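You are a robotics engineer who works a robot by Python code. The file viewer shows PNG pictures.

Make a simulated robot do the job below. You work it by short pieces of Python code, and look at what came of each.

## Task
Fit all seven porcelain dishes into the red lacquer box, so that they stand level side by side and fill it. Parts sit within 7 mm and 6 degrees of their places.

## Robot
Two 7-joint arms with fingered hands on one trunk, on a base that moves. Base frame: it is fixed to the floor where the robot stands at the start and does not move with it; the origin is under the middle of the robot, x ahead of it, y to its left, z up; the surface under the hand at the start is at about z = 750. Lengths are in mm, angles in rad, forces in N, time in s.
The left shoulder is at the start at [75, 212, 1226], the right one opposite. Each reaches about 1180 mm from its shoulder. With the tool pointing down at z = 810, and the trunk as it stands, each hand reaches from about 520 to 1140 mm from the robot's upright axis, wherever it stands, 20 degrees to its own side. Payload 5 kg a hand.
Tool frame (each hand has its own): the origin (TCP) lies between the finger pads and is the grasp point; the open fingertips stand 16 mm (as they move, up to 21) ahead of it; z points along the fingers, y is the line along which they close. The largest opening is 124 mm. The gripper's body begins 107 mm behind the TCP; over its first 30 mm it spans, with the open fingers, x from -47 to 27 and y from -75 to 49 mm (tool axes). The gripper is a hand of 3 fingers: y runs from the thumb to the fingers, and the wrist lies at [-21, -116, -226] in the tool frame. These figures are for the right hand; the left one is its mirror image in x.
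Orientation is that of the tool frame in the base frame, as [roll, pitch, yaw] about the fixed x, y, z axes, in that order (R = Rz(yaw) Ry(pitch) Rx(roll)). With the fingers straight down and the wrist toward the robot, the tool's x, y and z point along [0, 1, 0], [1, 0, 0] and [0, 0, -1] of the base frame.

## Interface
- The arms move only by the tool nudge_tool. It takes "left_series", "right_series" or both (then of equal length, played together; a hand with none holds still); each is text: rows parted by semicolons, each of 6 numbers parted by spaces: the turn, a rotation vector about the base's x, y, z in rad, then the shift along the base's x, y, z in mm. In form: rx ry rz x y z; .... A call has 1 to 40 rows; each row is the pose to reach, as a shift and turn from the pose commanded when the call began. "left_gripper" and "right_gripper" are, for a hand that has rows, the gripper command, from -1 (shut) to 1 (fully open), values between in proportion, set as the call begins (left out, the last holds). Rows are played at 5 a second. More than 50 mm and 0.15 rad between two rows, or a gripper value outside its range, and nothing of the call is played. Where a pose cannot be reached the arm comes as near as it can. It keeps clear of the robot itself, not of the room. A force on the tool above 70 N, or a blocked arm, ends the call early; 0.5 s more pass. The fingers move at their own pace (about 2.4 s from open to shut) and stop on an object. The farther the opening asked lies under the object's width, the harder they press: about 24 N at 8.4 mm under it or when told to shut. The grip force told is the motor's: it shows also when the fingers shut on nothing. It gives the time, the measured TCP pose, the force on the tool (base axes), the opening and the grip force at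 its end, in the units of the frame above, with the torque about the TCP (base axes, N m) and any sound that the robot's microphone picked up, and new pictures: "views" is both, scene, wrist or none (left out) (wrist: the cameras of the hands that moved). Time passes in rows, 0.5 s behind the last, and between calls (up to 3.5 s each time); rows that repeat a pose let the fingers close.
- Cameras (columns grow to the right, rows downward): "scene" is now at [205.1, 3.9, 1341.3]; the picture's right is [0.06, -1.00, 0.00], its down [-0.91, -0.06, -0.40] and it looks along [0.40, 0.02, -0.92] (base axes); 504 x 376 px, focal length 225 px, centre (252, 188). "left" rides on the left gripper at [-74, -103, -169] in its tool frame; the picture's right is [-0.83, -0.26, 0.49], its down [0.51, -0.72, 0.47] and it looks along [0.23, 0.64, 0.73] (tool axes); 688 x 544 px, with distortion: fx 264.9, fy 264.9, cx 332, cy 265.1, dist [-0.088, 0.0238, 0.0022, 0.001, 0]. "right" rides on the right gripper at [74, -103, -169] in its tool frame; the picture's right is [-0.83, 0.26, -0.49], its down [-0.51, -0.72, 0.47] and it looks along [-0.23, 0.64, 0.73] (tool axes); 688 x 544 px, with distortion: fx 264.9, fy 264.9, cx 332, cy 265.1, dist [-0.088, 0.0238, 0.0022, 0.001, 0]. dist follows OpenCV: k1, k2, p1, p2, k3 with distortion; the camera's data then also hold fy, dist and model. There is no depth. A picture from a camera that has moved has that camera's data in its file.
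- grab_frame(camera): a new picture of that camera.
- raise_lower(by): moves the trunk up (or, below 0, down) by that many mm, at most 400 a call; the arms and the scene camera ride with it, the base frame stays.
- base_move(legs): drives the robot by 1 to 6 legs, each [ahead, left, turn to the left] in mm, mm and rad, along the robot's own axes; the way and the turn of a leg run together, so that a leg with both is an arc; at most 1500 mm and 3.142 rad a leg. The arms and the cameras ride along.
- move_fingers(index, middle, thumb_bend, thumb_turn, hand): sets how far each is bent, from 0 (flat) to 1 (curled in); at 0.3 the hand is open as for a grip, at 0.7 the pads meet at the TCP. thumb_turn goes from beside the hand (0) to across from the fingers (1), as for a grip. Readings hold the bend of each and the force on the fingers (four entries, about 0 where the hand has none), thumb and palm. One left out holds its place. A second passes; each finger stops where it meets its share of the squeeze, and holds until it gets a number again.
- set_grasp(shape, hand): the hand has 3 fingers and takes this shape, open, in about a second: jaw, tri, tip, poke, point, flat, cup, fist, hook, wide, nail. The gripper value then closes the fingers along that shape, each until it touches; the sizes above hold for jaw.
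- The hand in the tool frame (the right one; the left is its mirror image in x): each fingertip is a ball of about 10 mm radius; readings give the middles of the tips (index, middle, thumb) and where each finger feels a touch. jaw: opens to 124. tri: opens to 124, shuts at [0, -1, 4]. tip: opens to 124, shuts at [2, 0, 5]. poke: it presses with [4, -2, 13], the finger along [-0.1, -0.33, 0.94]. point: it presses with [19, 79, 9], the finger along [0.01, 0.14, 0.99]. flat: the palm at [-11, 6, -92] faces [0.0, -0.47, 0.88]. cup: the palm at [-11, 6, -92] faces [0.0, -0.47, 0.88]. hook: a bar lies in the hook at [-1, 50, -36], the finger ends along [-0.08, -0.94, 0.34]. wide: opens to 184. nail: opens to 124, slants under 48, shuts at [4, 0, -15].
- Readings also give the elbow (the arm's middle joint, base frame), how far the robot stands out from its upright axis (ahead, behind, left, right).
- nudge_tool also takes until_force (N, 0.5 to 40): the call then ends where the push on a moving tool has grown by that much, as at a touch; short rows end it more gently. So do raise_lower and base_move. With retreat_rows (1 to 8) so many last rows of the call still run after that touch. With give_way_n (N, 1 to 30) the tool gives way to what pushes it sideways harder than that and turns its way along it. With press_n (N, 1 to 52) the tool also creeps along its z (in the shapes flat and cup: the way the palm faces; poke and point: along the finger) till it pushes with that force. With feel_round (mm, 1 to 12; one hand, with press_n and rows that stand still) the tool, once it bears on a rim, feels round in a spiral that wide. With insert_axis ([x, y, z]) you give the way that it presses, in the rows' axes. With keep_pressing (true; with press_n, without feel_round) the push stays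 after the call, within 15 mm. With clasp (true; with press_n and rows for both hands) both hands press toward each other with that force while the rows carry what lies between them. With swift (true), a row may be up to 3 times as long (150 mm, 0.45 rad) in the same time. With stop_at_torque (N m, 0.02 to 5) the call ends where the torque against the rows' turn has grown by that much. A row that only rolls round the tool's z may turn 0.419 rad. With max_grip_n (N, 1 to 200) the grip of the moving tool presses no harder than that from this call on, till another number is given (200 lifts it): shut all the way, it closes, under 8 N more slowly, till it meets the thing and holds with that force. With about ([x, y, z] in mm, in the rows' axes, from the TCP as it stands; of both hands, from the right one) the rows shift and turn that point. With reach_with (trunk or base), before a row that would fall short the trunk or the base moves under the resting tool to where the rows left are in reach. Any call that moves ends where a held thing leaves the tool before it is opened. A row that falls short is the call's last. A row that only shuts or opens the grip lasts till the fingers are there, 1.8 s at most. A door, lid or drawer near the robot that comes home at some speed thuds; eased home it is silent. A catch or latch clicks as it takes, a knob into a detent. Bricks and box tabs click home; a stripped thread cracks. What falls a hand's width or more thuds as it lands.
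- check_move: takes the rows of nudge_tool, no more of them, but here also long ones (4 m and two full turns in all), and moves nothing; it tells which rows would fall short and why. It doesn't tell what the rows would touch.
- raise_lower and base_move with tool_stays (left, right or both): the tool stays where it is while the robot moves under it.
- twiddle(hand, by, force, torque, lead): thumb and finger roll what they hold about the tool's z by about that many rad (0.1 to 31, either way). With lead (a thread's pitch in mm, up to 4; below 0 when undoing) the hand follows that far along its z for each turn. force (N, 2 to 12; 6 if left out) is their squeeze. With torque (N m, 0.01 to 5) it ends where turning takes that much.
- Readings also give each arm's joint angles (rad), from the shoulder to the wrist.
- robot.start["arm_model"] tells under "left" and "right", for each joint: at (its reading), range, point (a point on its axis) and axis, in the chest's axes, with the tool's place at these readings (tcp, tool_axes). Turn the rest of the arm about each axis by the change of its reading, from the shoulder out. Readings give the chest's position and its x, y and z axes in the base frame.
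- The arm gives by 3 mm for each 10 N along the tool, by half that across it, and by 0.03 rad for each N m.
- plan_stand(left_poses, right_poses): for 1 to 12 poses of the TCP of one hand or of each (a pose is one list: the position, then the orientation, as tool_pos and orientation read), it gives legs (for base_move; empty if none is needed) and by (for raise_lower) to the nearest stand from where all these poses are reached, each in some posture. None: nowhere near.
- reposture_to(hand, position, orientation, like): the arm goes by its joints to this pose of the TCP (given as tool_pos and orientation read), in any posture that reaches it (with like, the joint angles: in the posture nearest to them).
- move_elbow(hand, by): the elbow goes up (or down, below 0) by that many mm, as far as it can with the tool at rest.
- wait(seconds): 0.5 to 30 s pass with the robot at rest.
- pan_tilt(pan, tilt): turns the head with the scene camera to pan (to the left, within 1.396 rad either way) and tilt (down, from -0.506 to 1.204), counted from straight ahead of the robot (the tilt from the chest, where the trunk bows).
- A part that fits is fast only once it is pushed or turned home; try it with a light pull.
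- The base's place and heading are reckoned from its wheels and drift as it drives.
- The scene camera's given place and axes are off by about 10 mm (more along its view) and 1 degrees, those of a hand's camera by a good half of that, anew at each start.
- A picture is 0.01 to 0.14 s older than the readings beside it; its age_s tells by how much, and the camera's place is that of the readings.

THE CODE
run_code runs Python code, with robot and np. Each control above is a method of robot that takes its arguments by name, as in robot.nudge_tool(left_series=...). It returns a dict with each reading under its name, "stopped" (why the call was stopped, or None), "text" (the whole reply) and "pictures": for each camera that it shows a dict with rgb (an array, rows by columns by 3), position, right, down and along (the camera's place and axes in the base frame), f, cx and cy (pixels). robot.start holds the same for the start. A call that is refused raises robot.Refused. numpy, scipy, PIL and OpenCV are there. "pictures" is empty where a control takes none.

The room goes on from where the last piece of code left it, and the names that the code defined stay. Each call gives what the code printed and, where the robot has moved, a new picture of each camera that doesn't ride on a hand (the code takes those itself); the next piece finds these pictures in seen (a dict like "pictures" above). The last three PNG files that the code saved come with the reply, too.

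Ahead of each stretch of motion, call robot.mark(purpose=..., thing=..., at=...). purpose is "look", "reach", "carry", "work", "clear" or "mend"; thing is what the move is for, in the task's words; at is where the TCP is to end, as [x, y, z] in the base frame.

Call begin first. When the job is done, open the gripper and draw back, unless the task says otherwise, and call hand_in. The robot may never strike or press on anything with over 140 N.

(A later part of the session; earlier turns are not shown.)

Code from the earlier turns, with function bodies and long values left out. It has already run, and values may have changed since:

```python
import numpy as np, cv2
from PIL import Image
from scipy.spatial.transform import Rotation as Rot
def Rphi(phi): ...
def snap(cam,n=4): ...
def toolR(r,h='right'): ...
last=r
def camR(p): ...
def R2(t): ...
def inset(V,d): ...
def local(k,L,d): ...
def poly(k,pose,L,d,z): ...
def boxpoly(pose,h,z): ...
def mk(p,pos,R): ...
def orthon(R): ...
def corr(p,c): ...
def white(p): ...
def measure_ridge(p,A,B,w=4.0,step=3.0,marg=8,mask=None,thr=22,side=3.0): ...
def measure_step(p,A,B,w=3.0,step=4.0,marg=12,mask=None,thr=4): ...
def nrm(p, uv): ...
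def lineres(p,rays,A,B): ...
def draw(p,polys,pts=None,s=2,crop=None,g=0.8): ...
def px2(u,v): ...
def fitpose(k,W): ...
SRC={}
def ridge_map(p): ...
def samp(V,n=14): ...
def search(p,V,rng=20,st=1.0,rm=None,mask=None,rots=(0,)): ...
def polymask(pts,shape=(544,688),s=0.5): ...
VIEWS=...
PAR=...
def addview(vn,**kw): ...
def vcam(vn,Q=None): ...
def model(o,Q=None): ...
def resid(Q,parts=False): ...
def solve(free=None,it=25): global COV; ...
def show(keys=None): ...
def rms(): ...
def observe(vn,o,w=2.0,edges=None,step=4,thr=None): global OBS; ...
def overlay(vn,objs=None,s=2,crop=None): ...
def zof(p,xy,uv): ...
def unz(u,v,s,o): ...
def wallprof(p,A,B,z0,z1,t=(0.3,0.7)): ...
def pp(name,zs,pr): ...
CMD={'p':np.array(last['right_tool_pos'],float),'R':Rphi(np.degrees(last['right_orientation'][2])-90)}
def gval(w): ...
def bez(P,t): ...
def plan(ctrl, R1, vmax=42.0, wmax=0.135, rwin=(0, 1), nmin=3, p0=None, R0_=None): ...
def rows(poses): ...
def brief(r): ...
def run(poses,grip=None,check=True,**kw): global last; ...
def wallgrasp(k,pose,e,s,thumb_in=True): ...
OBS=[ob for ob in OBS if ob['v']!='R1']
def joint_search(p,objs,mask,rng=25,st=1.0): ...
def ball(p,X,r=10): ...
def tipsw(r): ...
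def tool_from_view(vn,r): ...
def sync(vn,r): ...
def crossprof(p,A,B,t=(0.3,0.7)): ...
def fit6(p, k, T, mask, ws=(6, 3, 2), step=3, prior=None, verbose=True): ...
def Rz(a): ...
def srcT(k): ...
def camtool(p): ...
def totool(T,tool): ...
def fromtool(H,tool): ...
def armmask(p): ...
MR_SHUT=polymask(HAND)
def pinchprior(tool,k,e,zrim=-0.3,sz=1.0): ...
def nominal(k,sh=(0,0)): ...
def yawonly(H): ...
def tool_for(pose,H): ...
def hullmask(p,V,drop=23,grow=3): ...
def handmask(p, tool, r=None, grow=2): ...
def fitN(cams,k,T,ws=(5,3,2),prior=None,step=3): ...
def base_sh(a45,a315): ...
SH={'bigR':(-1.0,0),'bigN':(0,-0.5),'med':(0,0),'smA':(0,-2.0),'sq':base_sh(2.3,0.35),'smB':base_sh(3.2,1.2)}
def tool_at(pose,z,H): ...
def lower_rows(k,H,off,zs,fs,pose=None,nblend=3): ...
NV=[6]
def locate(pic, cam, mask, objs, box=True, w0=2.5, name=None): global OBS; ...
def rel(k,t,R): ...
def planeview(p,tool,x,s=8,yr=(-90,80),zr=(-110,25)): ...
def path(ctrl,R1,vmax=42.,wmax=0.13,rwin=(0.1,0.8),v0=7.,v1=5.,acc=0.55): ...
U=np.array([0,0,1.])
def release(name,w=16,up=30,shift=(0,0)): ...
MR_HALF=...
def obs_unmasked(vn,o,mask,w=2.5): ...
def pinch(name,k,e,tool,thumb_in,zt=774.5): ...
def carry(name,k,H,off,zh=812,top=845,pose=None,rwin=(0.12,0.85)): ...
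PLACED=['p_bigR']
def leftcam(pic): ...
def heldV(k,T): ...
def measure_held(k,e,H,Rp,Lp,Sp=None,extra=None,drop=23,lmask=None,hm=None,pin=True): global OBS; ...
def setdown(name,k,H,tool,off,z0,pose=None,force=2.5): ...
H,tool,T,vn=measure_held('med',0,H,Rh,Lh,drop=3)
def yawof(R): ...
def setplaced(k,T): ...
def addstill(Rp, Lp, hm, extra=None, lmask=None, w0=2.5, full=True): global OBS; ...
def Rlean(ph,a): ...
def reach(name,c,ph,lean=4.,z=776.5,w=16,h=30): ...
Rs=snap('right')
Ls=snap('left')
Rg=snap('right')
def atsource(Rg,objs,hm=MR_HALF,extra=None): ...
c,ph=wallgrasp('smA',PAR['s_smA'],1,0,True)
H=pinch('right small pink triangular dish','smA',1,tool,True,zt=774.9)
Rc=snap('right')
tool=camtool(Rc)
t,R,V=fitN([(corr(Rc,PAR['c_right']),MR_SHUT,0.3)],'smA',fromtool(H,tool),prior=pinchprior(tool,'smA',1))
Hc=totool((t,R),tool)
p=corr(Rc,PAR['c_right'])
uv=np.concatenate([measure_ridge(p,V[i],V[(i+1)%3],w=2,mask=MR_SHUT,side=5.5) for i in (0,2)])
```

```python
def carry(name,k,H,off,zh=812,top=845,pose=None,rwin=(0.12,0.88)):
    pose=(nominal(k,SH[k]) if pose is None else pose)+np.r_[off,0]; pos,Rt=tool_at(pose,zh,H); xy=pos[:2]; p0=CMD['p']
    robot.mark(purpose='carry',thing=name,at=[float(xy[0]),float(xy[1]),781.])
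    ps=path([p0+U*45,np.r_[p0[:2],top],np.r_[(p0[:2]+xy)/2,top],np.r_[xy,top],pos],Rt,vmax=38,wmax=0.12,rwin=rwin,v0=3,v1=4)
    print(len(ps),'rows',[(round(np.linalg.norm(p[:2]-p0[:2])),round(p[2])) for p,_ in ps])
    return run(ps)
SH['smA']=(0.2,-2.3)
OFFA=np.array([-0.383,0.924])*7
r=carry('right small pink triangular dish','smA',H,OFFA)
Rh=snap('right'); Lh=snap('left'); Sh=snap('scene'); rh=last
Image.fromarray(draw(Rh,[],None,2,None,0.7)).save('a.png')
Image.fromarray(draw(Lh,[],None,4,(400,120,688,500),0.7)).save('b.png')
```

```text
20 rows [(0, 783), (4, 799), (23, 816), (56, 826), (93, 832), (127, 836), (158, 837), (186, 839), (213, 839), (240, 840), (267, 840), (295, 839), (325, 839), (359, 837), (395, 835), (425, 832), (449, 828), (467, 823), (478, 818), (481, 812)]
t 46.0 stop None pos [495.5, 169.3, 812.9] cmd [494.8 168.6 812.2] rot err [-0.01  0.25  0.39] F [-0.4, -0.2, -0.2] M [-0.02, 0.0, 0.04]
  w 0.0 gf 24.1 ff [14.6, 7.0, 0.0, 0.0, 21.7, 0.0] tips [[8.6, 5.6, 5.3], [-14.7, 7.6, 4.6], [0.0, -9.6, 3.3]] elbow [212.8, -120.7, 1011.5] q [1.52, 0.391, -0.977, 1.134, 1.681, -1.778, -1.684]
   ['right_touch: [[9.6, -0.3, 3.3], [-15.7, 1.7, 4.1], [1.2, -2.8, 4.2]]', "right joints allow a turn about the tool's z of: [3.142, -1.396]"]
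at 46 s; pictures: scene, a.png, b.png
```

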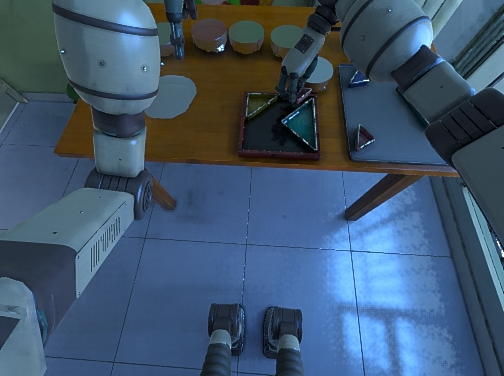

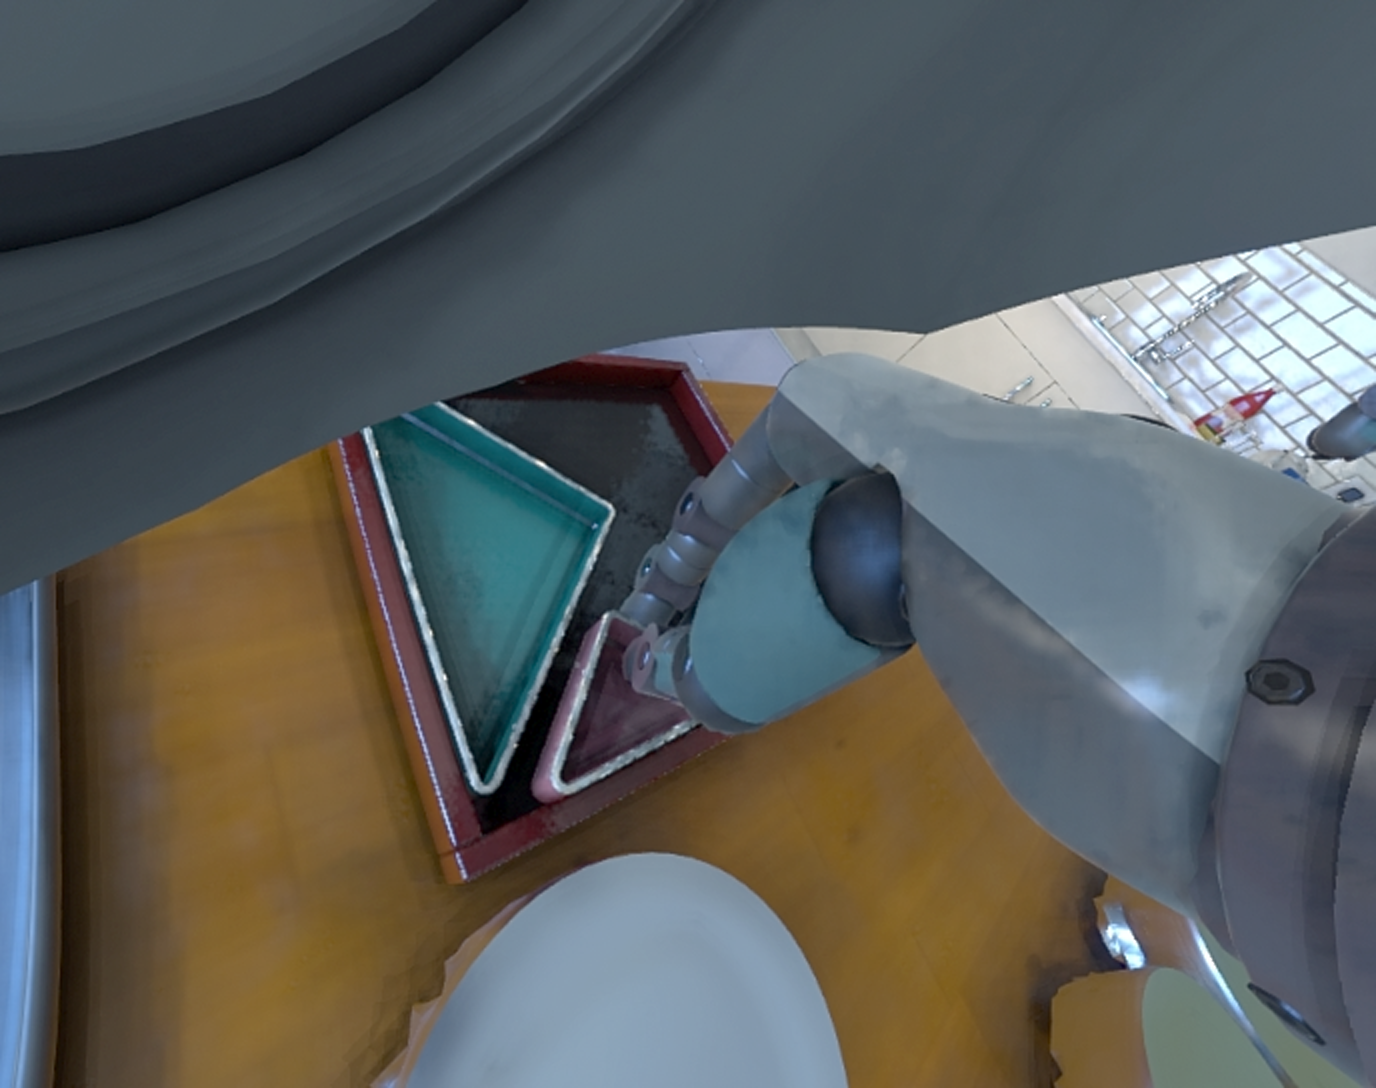

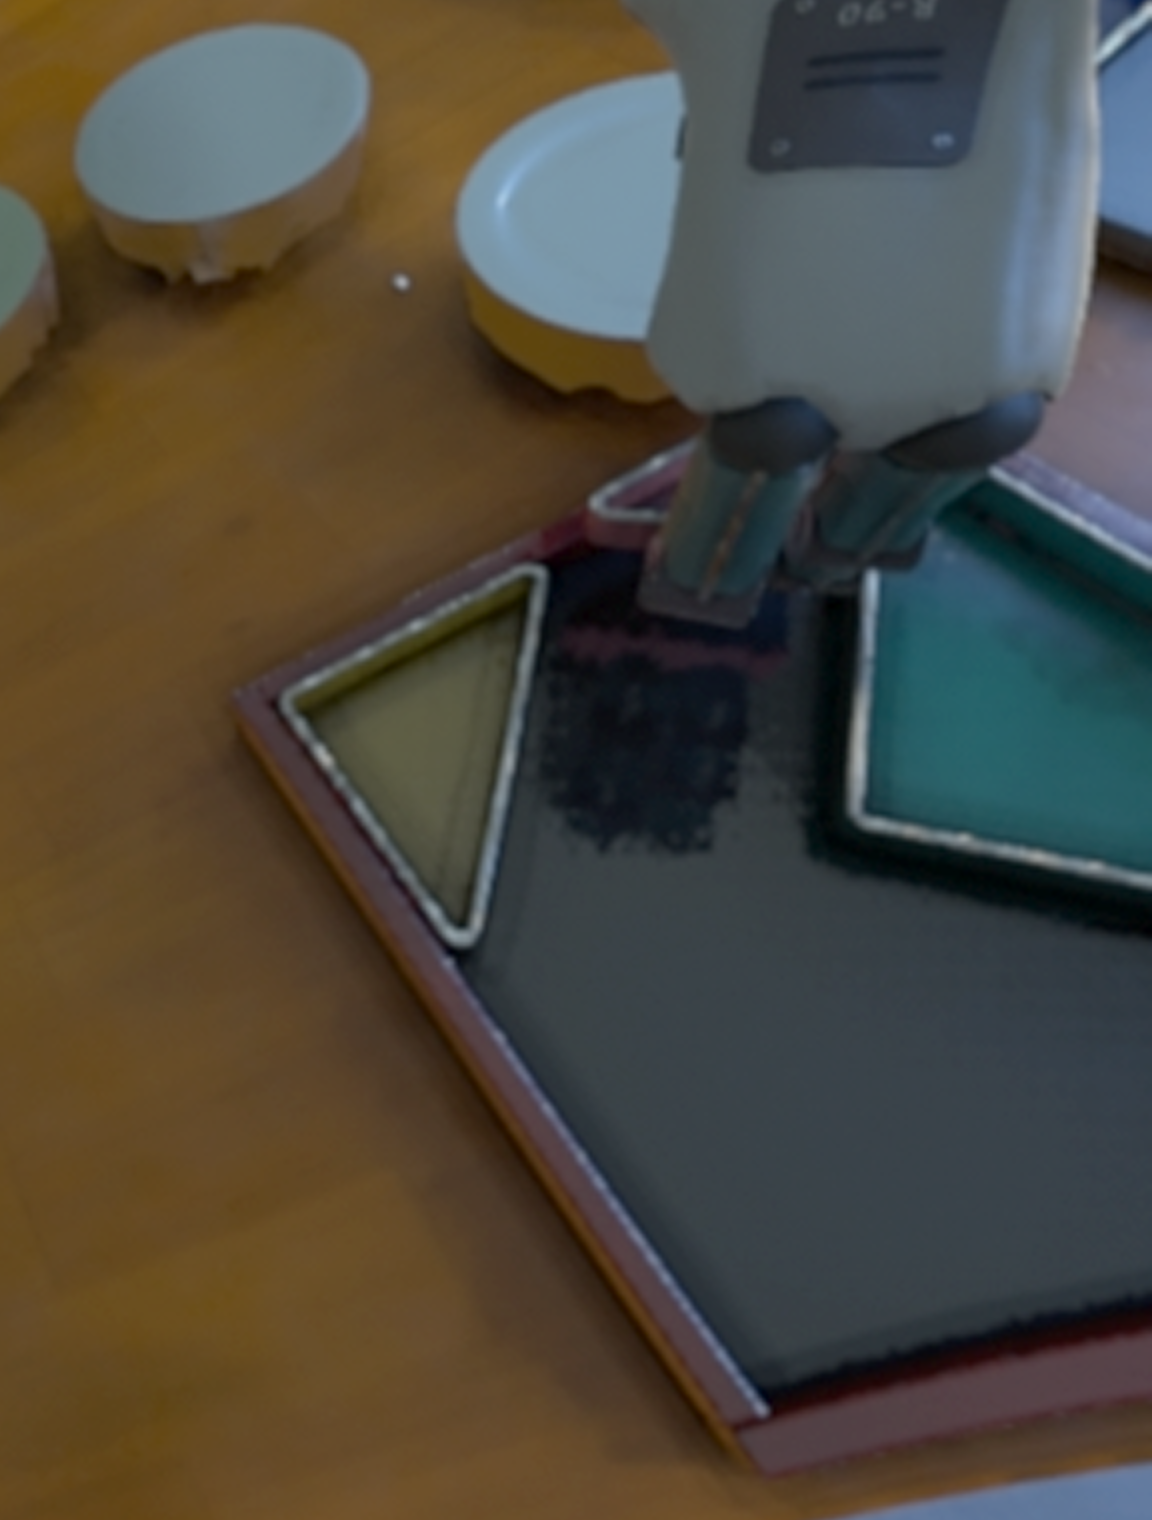

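```python
EX=polymask([(0,0),(1376,0),(1376,240),(940,345),(760,340),(560,375),(330,450),(0,600)])
ML=polymask(np.array([(620,0),(1110,0),(1090,390),(930,570),(760,630),(635,615),(655,530),(700,440),(645,360)])+[1600,480],s=0.25)
Hh,tool,T,vn=measure_held('smA',1,H,Rh,Lh,extra=EX,lmask=ML)
ps_=corr(Sh,PAR['c_scene']); Image.fromarray(draw(ps_,[(heldV('smA',T),(255,255,0)),(model('p_bigR'),(0,255,255))],None,14,(255,65,335,135),0.55)).save('c.png')
```

```text
R16 v [ 0.1   0.21 -0.4 ] [-0.02  0.01 -0.01] [('boxi', 0, 5, 0.19), ('boxi', 2, 7, -0.61), ('boxi', 3, 6, 0.58), ('boxo', 0, 25, -1.36), ('boxo', 1, 17, 0.31), ('boxo', 2, 9, 0.12), ('p_bigR', 0, 49, -0.16), ('p_bigR', 1, 44, -0.2), ('p_bigR', 2, 28, -0.17)]
fit smA [513.2 152.5 811.3] rpy [ 3.87 -1.06  1.98] sd [0.14 0.49 0.83] [1.7  1.51 0.34]
    [(0, 0, 15, 0.0), (0, 2, 17, 0.03), (1, 0, 4, -0.04)]
smA off its nominal place by [-0.92  4.5 ] turn 2.07 wanted [ 0.2 -2.3] z 811.3
in tool [  0.4 -24.2  -0.6] tool [496.4 169.8 812.4]
at 46 s; pictures: a.png, b.png, c.png
```

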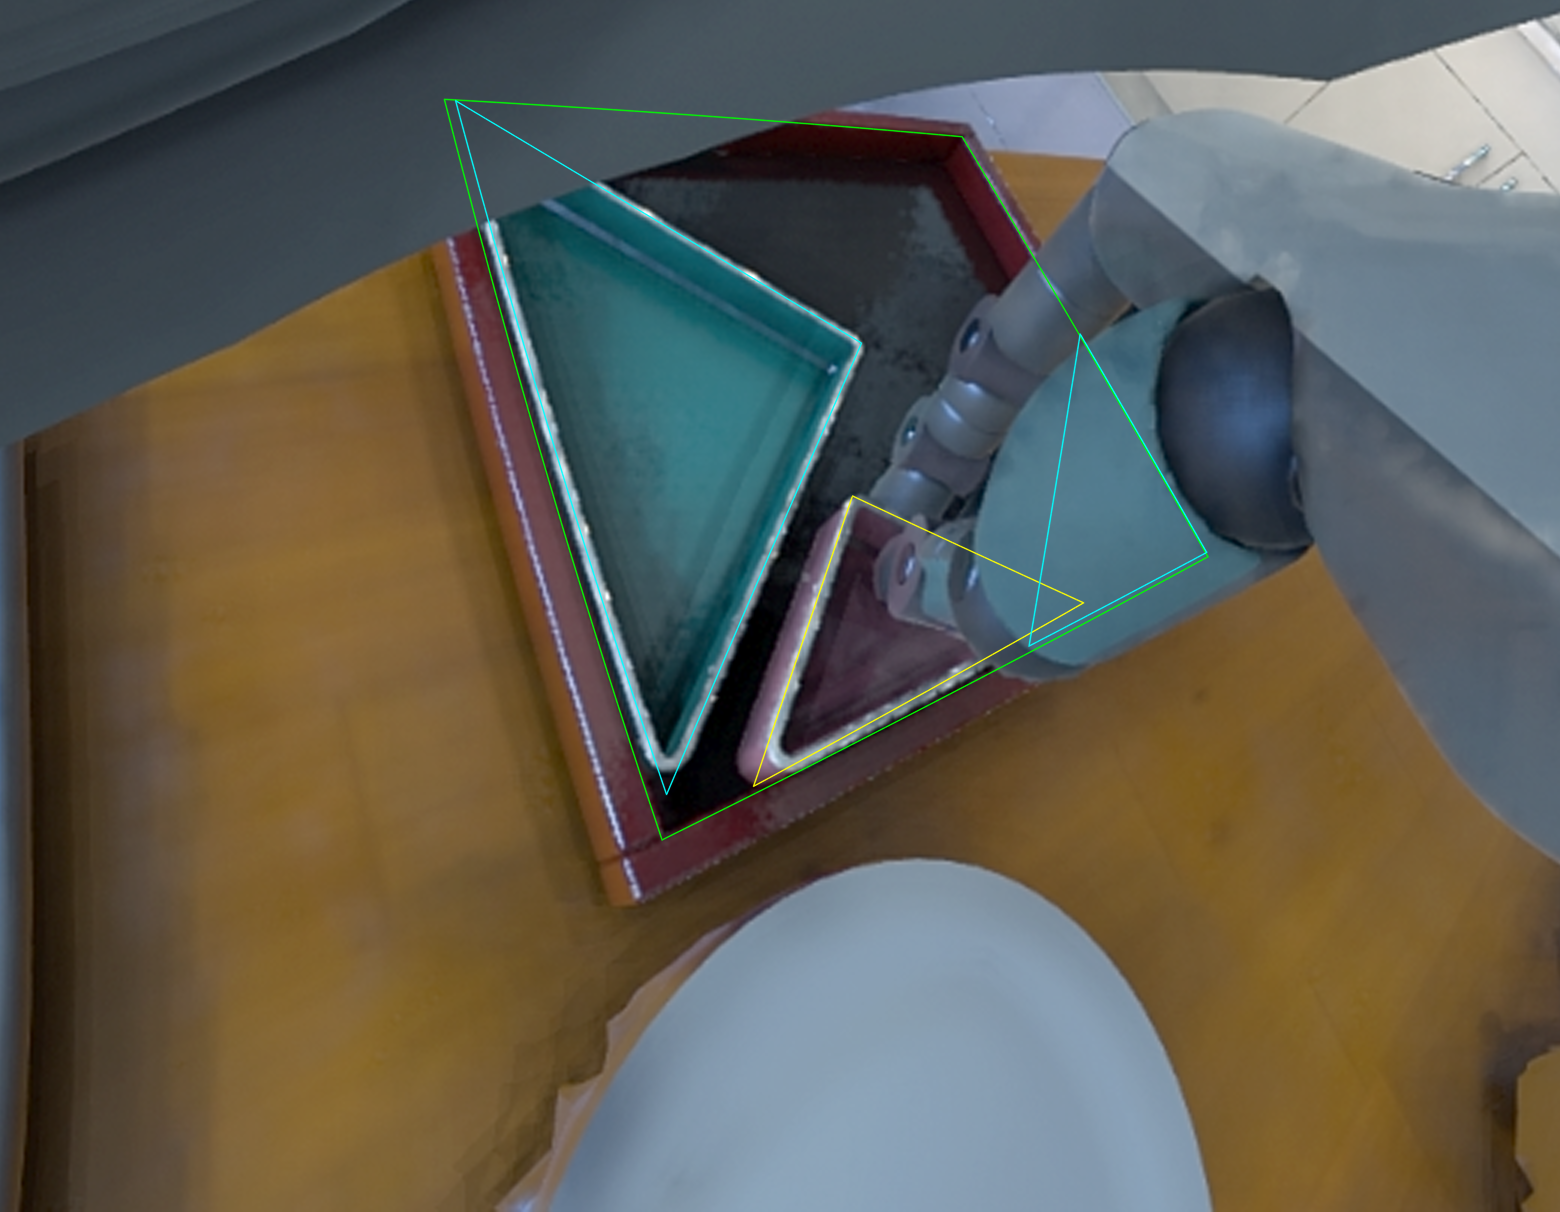

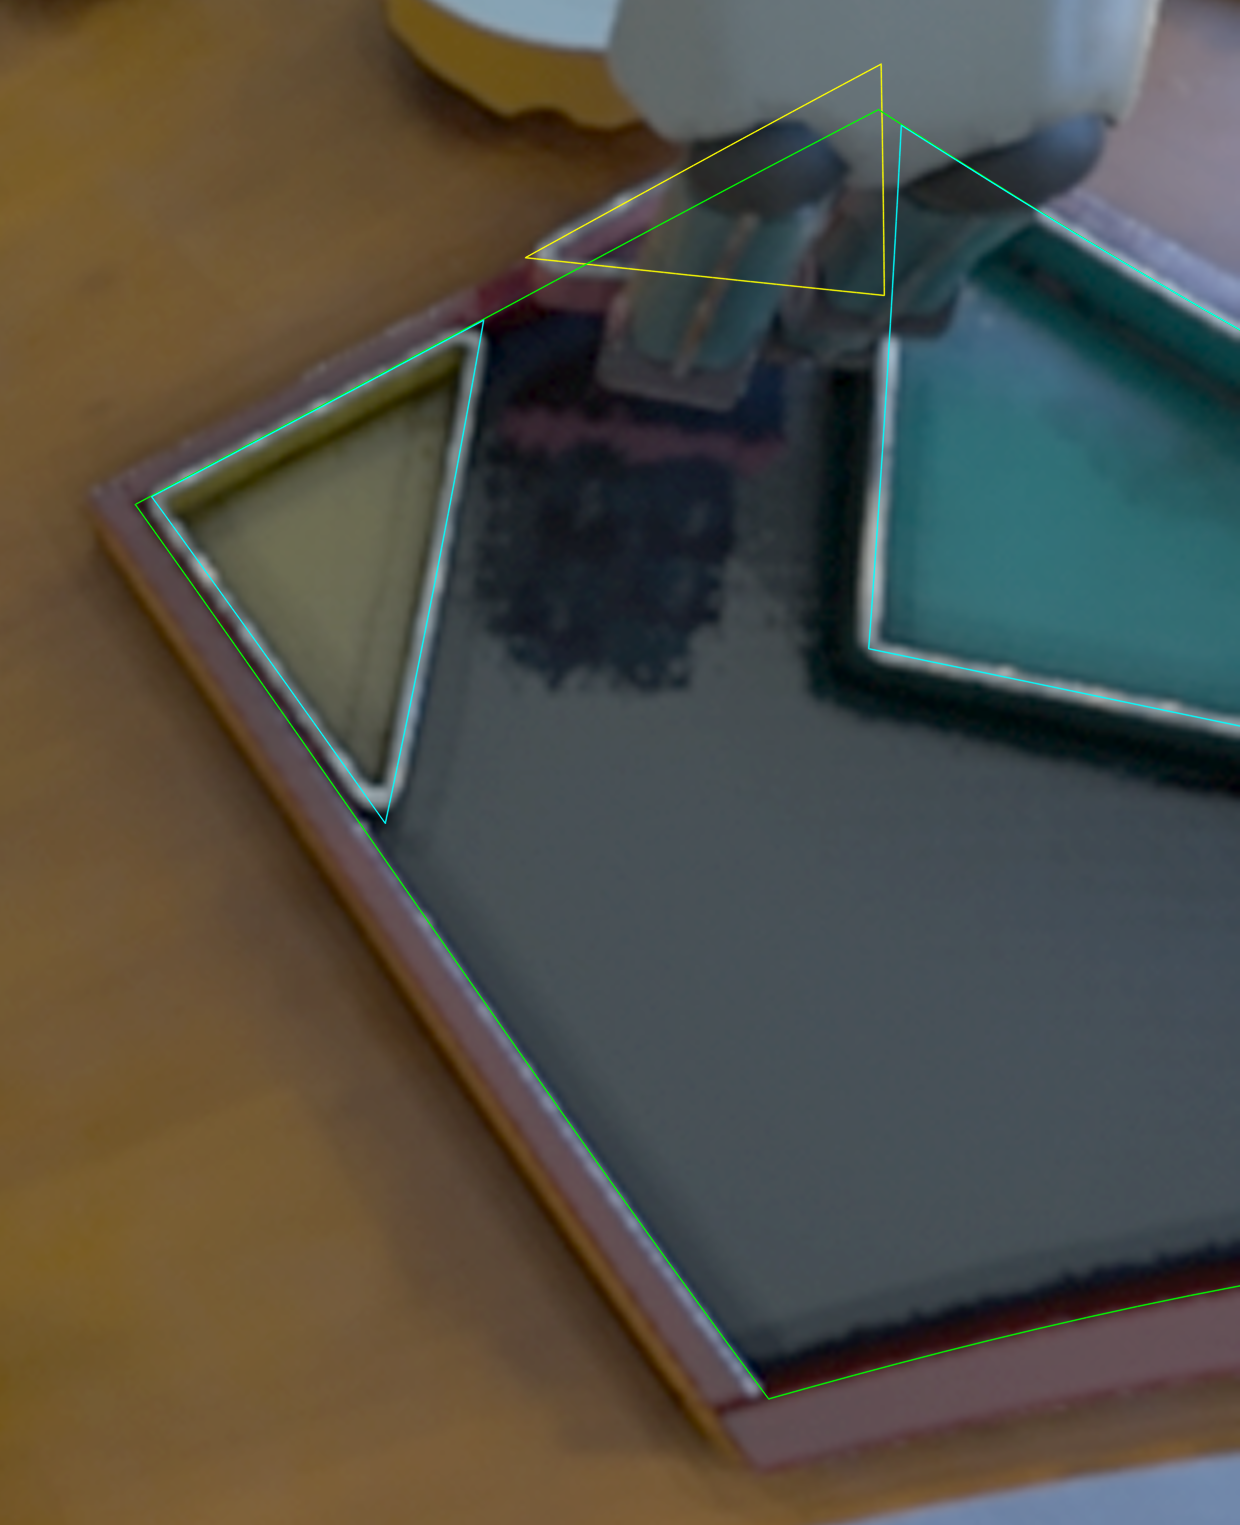

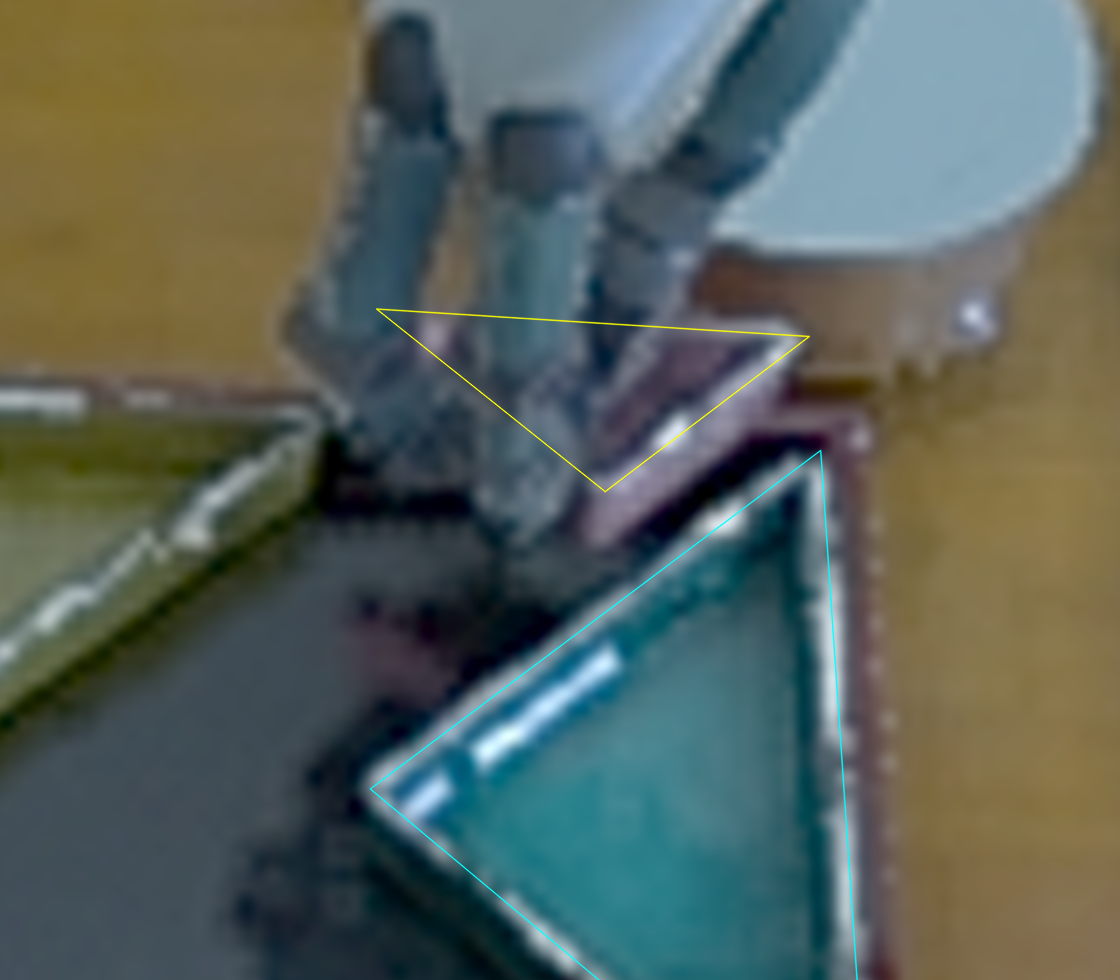

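```python
r=setdown('right small pink triangular dish','smA',Hh,tool,OFFA,T[0][2],force=2.0)
Rh=snap('right'); Lh=snap('left'); rh=last
Image.fromarray(draw(Rh,[],None,2,None,0.7)).save('c.png')
Hh,tool,T,vn=measure_held('smA',1,Hh,Rh,Lh,extra=EX,drop=3)
```

```text
end [498.1 163.7 781.2] [  3.8   2.8 132.8]
t 48.9 stop stopped in row 12 (right hand): the force on the tool changed by as much as was asked; the commanded pose now lies on the row's line, as far along as the tool got pos [497.1, 163.7, 782.1] cmd [497.1 163.7 782.1] rot err [0. 0. 0.] F [0.1, 0.3, 0.3] M [0.07, -0.04, 0.0]
  w 0.0 gf 24.1 ff [15.2, 8.2, 0.1, 0.1, 23.2, 0.1] tips [[8.6, 5.6, 5.3], [-14.7, 7.2, 4.3], [1.5, -9.5, 2.8]] elbow [215.6, -111.2, 1007.6] q [1.51, 0.374, -1.005, 1.093, 1.628, -1.765, -1.663]
   ['right_touch: [[8.9, 0.1, 5.2], [-14.5, 0.3, 4.0], [1.4, -3.4, 4.0]]', "right joints allow a turn about the tool's z of: [3.142, -1.396]", "stopped in row 12 (right hand): the force on the tool changed by as much as was asked; the commanded pose now lies on the row's line, as far along as the tool got"]
R17 v [ 0.29  0.56 -0.49] [-0.01  0.03 -0.03] [('boxi', 0, 7, 0.31), ('boxi', 2, 7, -0.31), ('boxo', 0, 20, -1.4), ('boxo', 1, 11, 0.2), ('p_bigR', 0, 44, -0.1), ('p_bigR', 1, 23, -0.17), ('p_bigR', 2, 21, 0.01)]
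fit smA [513.5 146.2 782.4] rpy [ 0.38 -0.56 -1.2 ] sd [0.15 0.48 1.08] [2.42 3.48 0.33]
    [(0, 0, 14, 0.05), (0, 2, 6, 0.06)]
smA off its nominal place by [-0.67 -1.73] turn -1.14 wanted [ 0.2 -2.3] z 782.4
in tool [  0.3 -23.7  -0.8] tool [497.5 163.8 782.2]
at 49 s; pictures: scene, c.png, a.png, b.png
```

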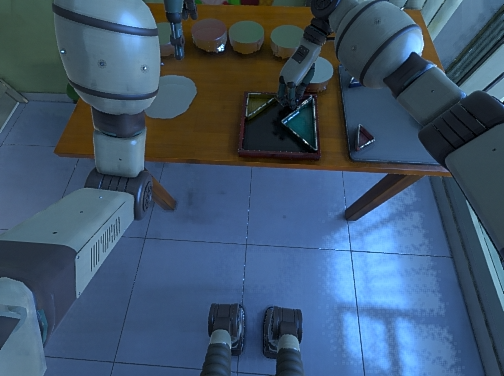

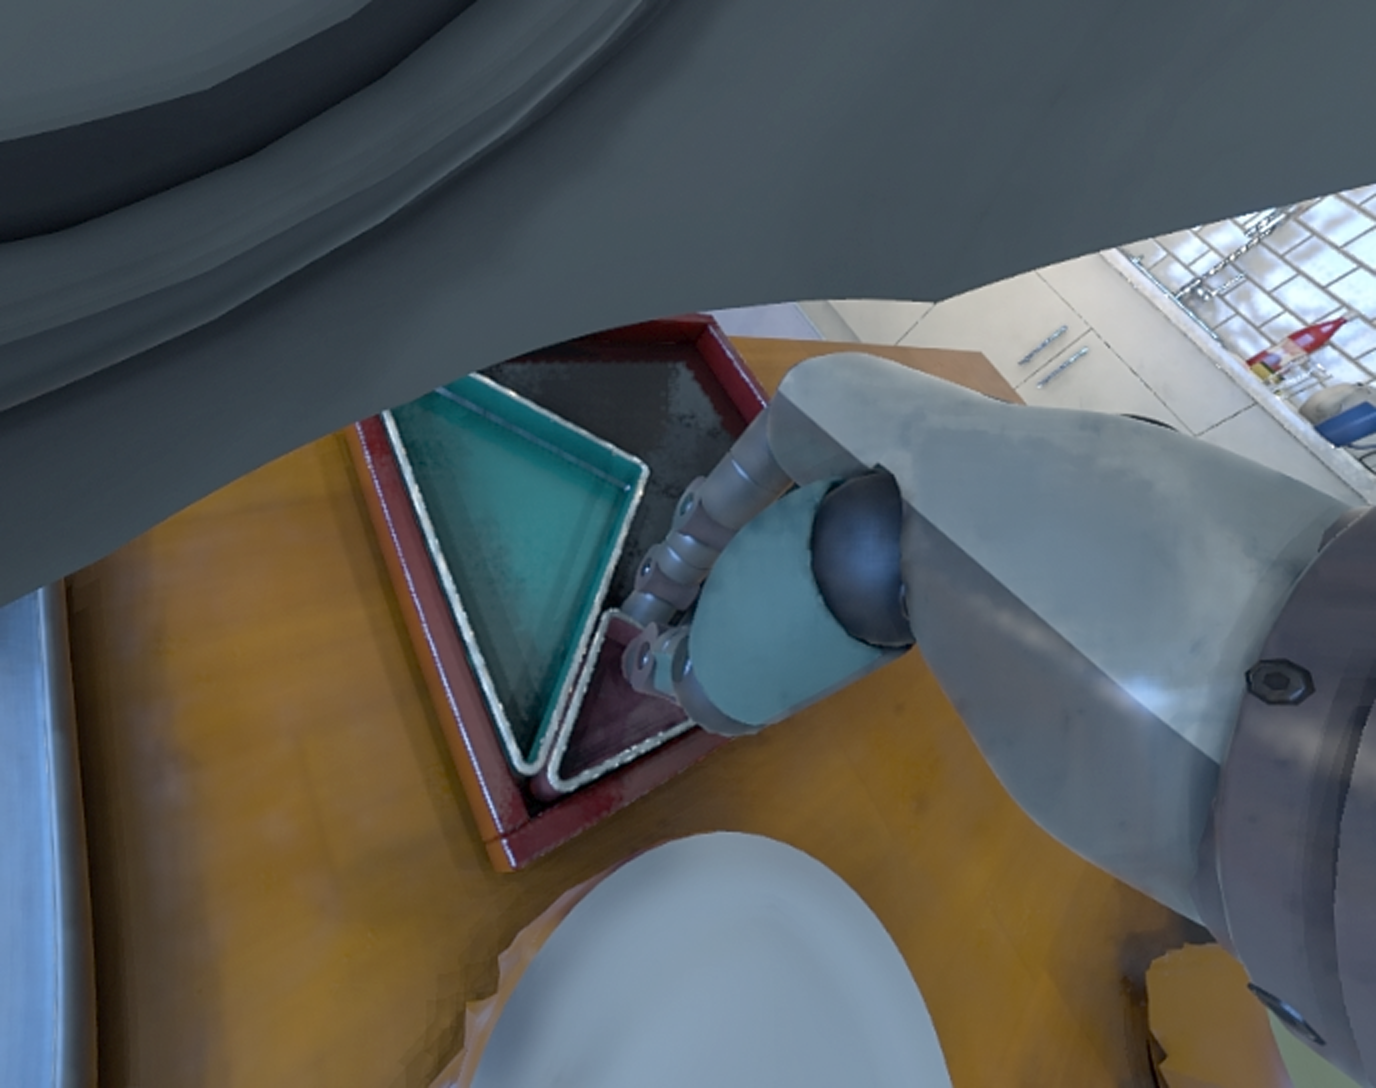

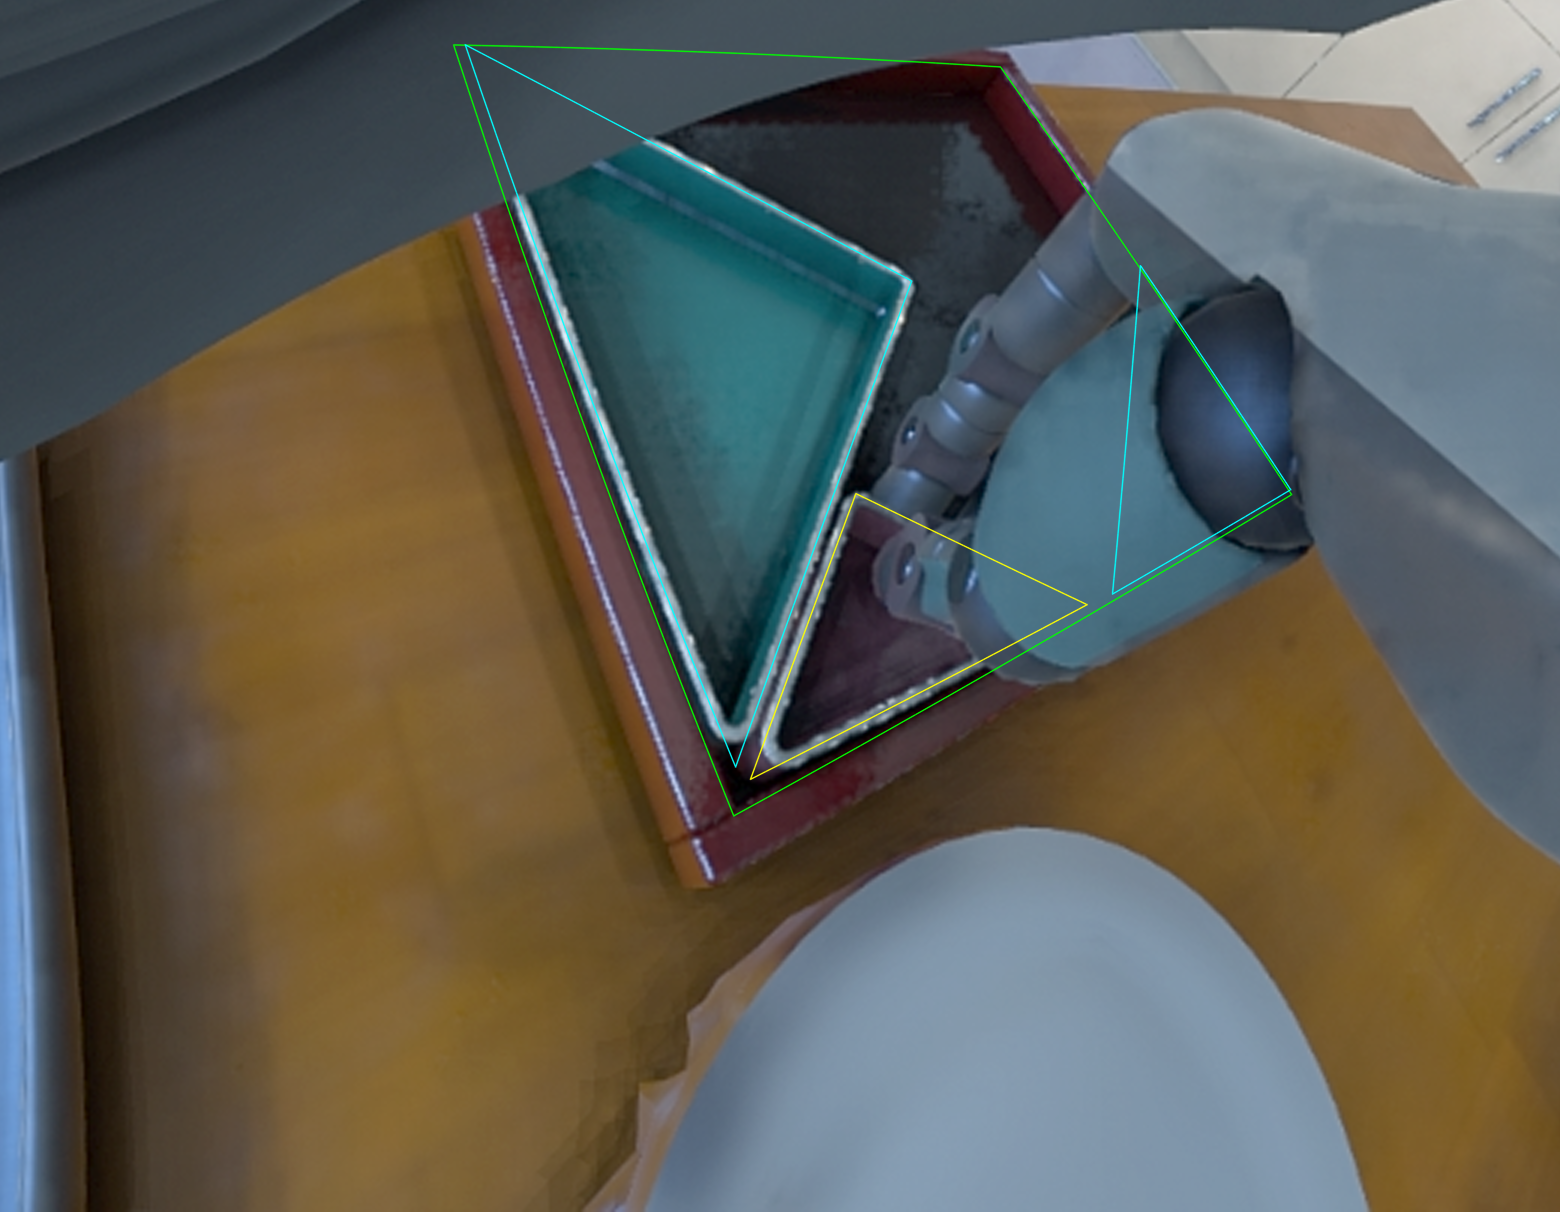

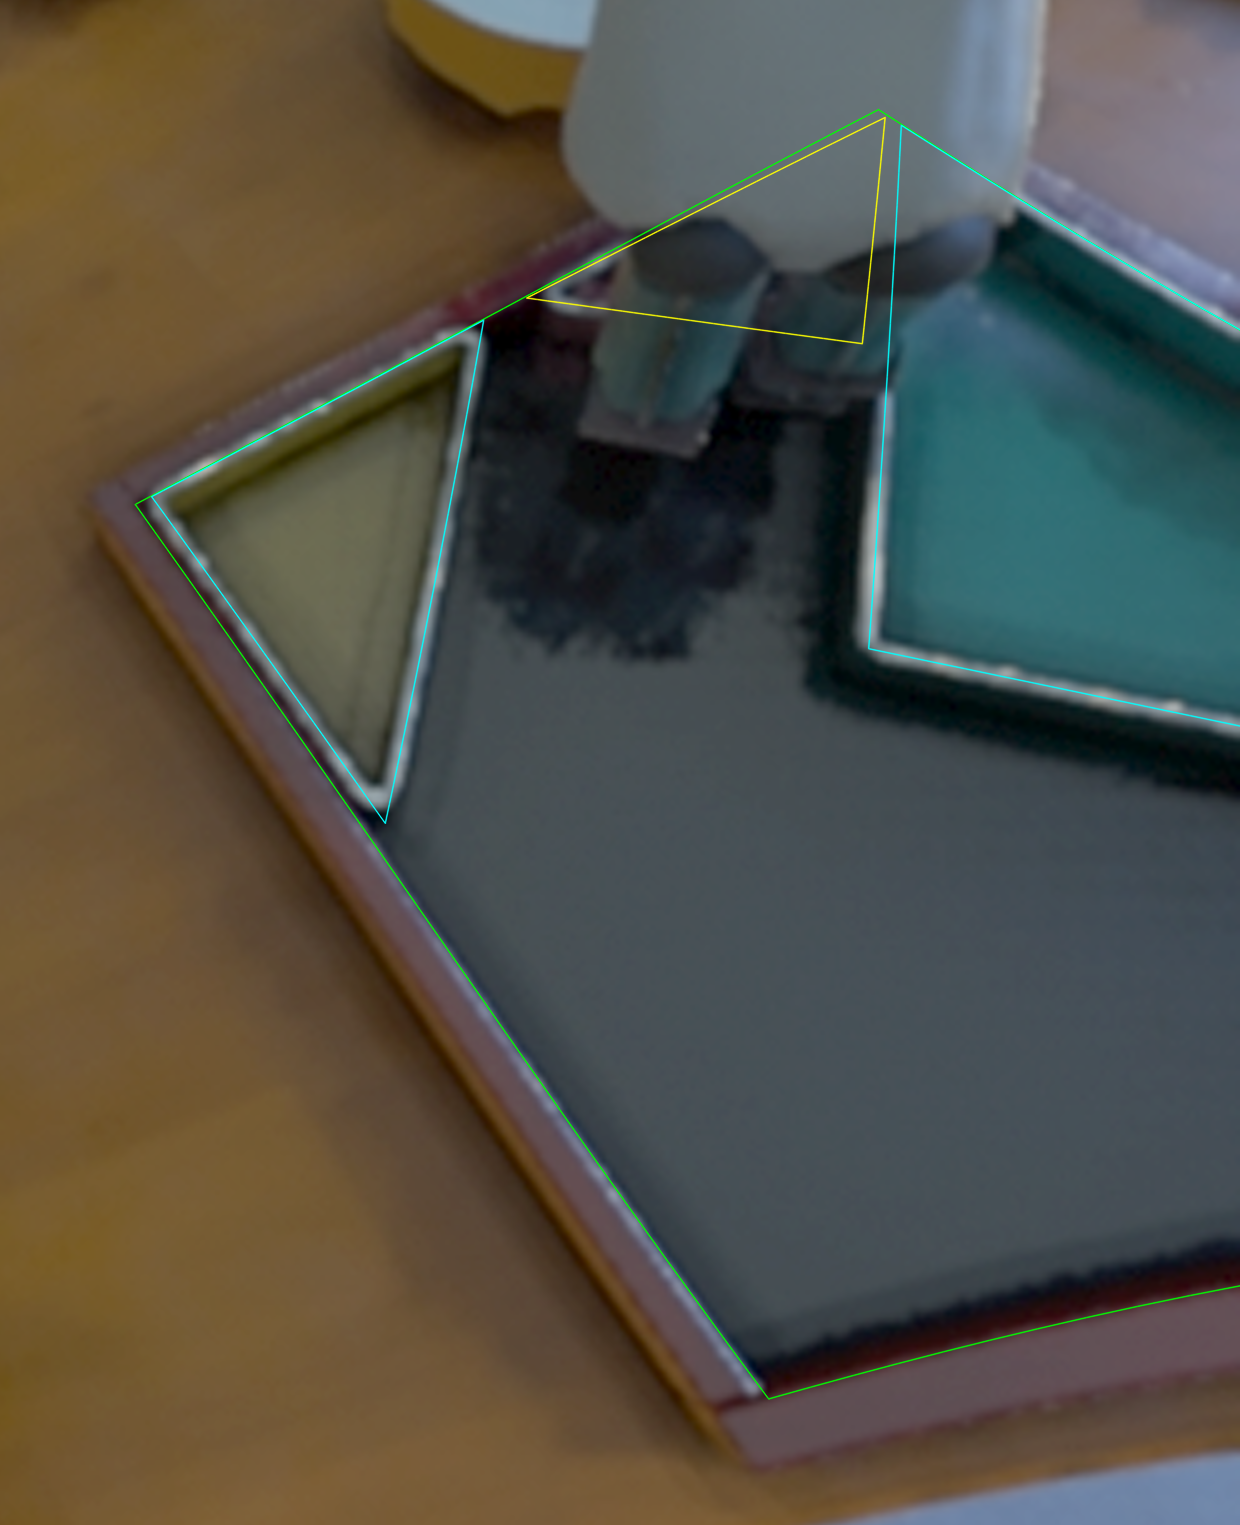

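```python
setplaced('smA',T); CMD['p'],CMD['R']=tool
r=release('right small pink triangular dish',w=13)
Rs=snap('right'); Ls=snap('left')
EX2=polymask([(0,0),(1376,0),(1376,250),(940,355),(760,350),(560,385),(330,465),(0,620)])
vn,tool=addstill(Rs,Ls,MR_HALF,extra=EX2); CMD['p'],CMD['R']=tool
overlay(vn,PLACED+['boxi'],s=3,crop=(100,140,500,480)).save('a.png')
def tryreach(c,ph,lean=4,z=776.5,h=30):
    tgt=np.r_[c,z]; p0=CMD['p']; top=max(p0[2],z+30)+h
    ps=path([np.r_[p0[:2],top],np.r_[c,top+10],np.r_[c,top],np.r_[c,z+35],tgt],Rlean(ph,lean),rwin=(0.02,0.8),v0=12)
    return robot.check_move(right_series=rows(ps))['text'].split('\n')[0]
for e in range(4):
    c,ph=wallgrasp('sq',PAR['s_sq'],e,0,True); print(e,c.round(1),round(ph,1))
    if 40<ph<100:
        for lean in (4,0): print(lean,tryreach(c,ph,lean,z=774.5))
```

```text
t 51.3 stop None pos [496.7, 163.8, 811.7] cmd [497.5 163.8 812.2] rot err [-0.16 -0.01 -0.14] F [-0.2, 0.0, -0.2] M [0.01, 0.04, 0.01]
  w 12.2 gf 0.0 ff [0.0, 0.0, 0.1, 0.0, 0.1, 0.0] tips [[8.7, 16.7, 5.3], [-14.8, 16.7, 5.5], [0.3, -18.0, 3.3]] elbow [218.0, -117.1, 1014.3] q [1.529, 0.382, -0.988, 1.127, 1.642, -1.794, -1.623]
   ["right joints allow a turn about the tool's z of: [3.142, -1.571]"]
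bigR off its nominal place by [-1.98 -0.54] turn 0.18 wanted [-1.  0.] z 781.1
med off its nominal place by [ 1.3  -1.39] turn 0.03 wanted [0 0] z 781.1
smA off its nominal place by [ 0.07 -3.22] turn -1.93 wanted [ 0.2 -2.3] z 781.1
R18 [ 0.01  0.   -0.55] box [ 4.22534e+02  2.03066e+02 -1.00000e-03]
0 [ 620.3 -332.9] -110.1
1 [ 667.3 -311.1] -20.1
2 [ 645.5 -264.2] 69.9
4 right hand would fall short: row 14, 15, 16, 17 (row 14: the arm is stretched; short by 10.0 mm and 0.0 rad; the last pose is in reach with the trunk moved by -100.0 mm; with reach_with the robot looks for a place from which the rows are in reach)
0 right hand would fall short: row 14, 15, 16, 17 (row 14: the arm is stretched; short by 5.0 mm and 0.0 rad; the last pose is in reach with the trunk moved by -50.0 mm; with reach_with the robot looks for a place from which the rows are in reach)
3 [ 598.6 -285.9] 159.9
at 51 s; pictures: scene, a.png
```

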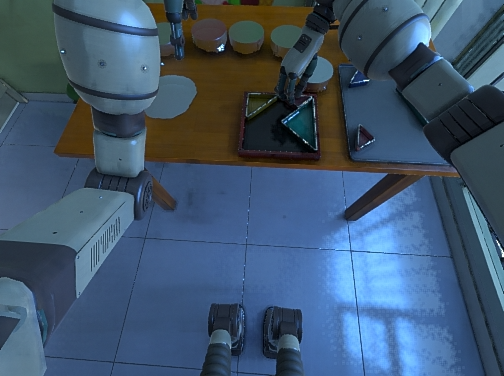

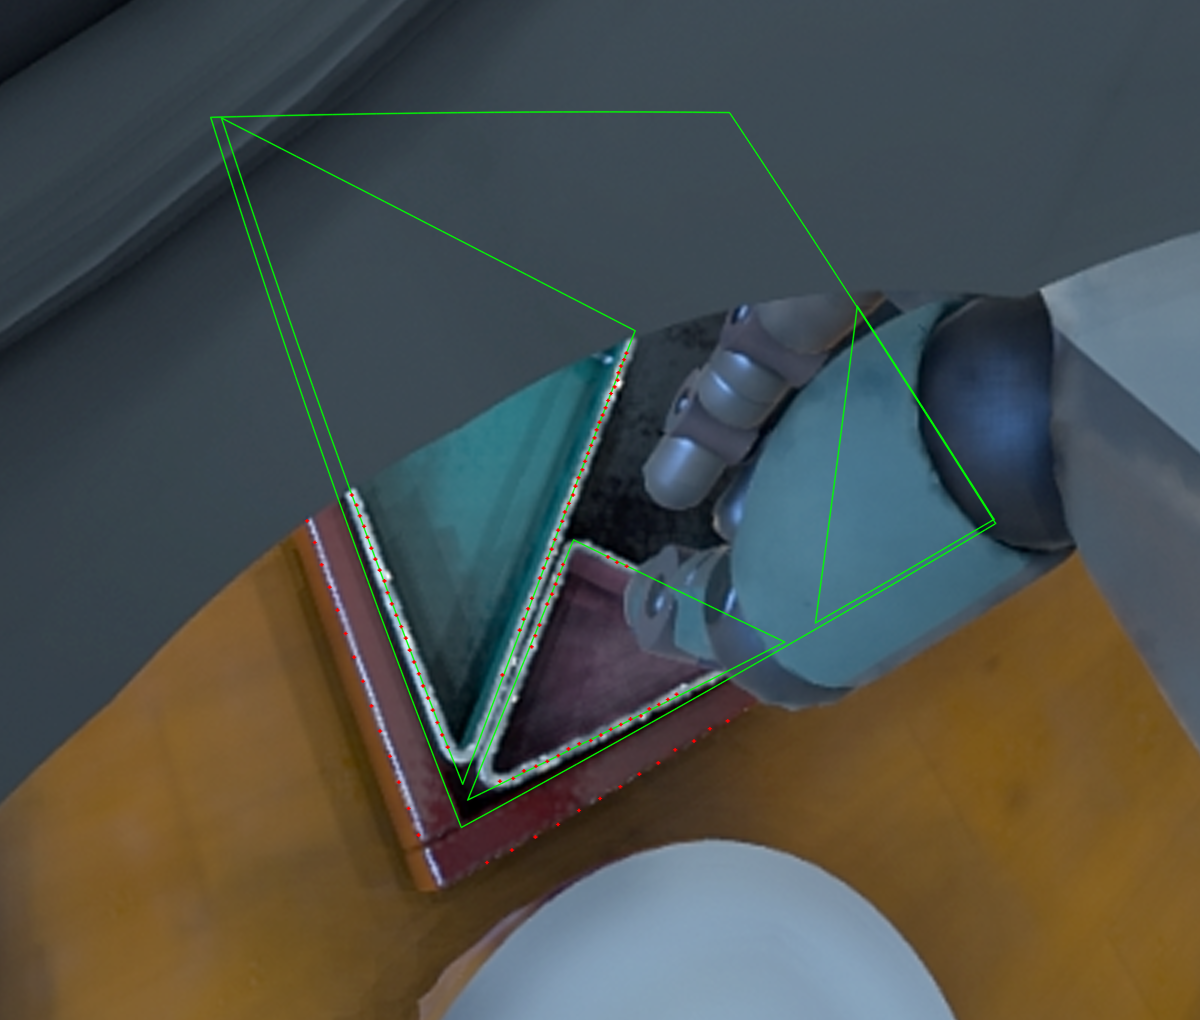

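```python
def Rlean2(ph,a,b): return Rphi(ph)@Rot.from_euler('x',-a,degrees=True).as_matrix()@Rot.from_euler('y',-b,degrees=True).as_matrix()
def mkreach(c,R,z=776.5,h=30):
    tgt=np.r_[c,z]; p0=CMD['p']; top=max(p0[2],z+30)+h
    return path([np.r_[p0[:2],top],np.r_[c,top+10],np.r_[c,top],np.r_[c,z+35],tgt],R,rwin=(0.02,0.8),v0=12)
c0,ph=wallgrasp('sq',PAR['s_sq'],2,0,True)
print('wrist',c0+ (Rlean2(ph,0,5)@[-21,-116,-226])[:2],c0+(Rlean2(ph,0,0)@[-21,-116,-226])[:2])
for sft in (8,13):
    for a,b in [(0,0),(0,3),(2,3),(0,5),(2,5),(2,7)]:
        c=c0+Rphi(ph)[:2,0]*sft
        print(sft,a,b,robot.check_move(right_series=rows(mkreach(c,Rlean2(ph,a,b),z=772)))['text'].split('\n')[0][:110])
```

```text
wrist [ 606.7083658  -373.52379695] [ 625.27530042 -380.33577076]
8 0 0 right hand would fall short: row 15, 16, 17 (row 15: the arm is stretched; short by 8.0 mm and 0.0 rad; the la
8 0 3 every row is in reach
8 2 3 every row is in reach
8 0 5 every row is in reach
8 2 5 every row is in reach
8 2 7 every row is in reach
13 0 0 right hand would fall short: row 16, 17 (row 16: the arm is stretched; short by 7.0 mm and 0.0 rad; the last p
13 0 3 every row is in reach
13 2 3 every row is in reach
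13 0 5 every row is in reach
13 2 5 every row is in reach
13 2 7 every row is in reach
at 51 s; pictures: scene
```

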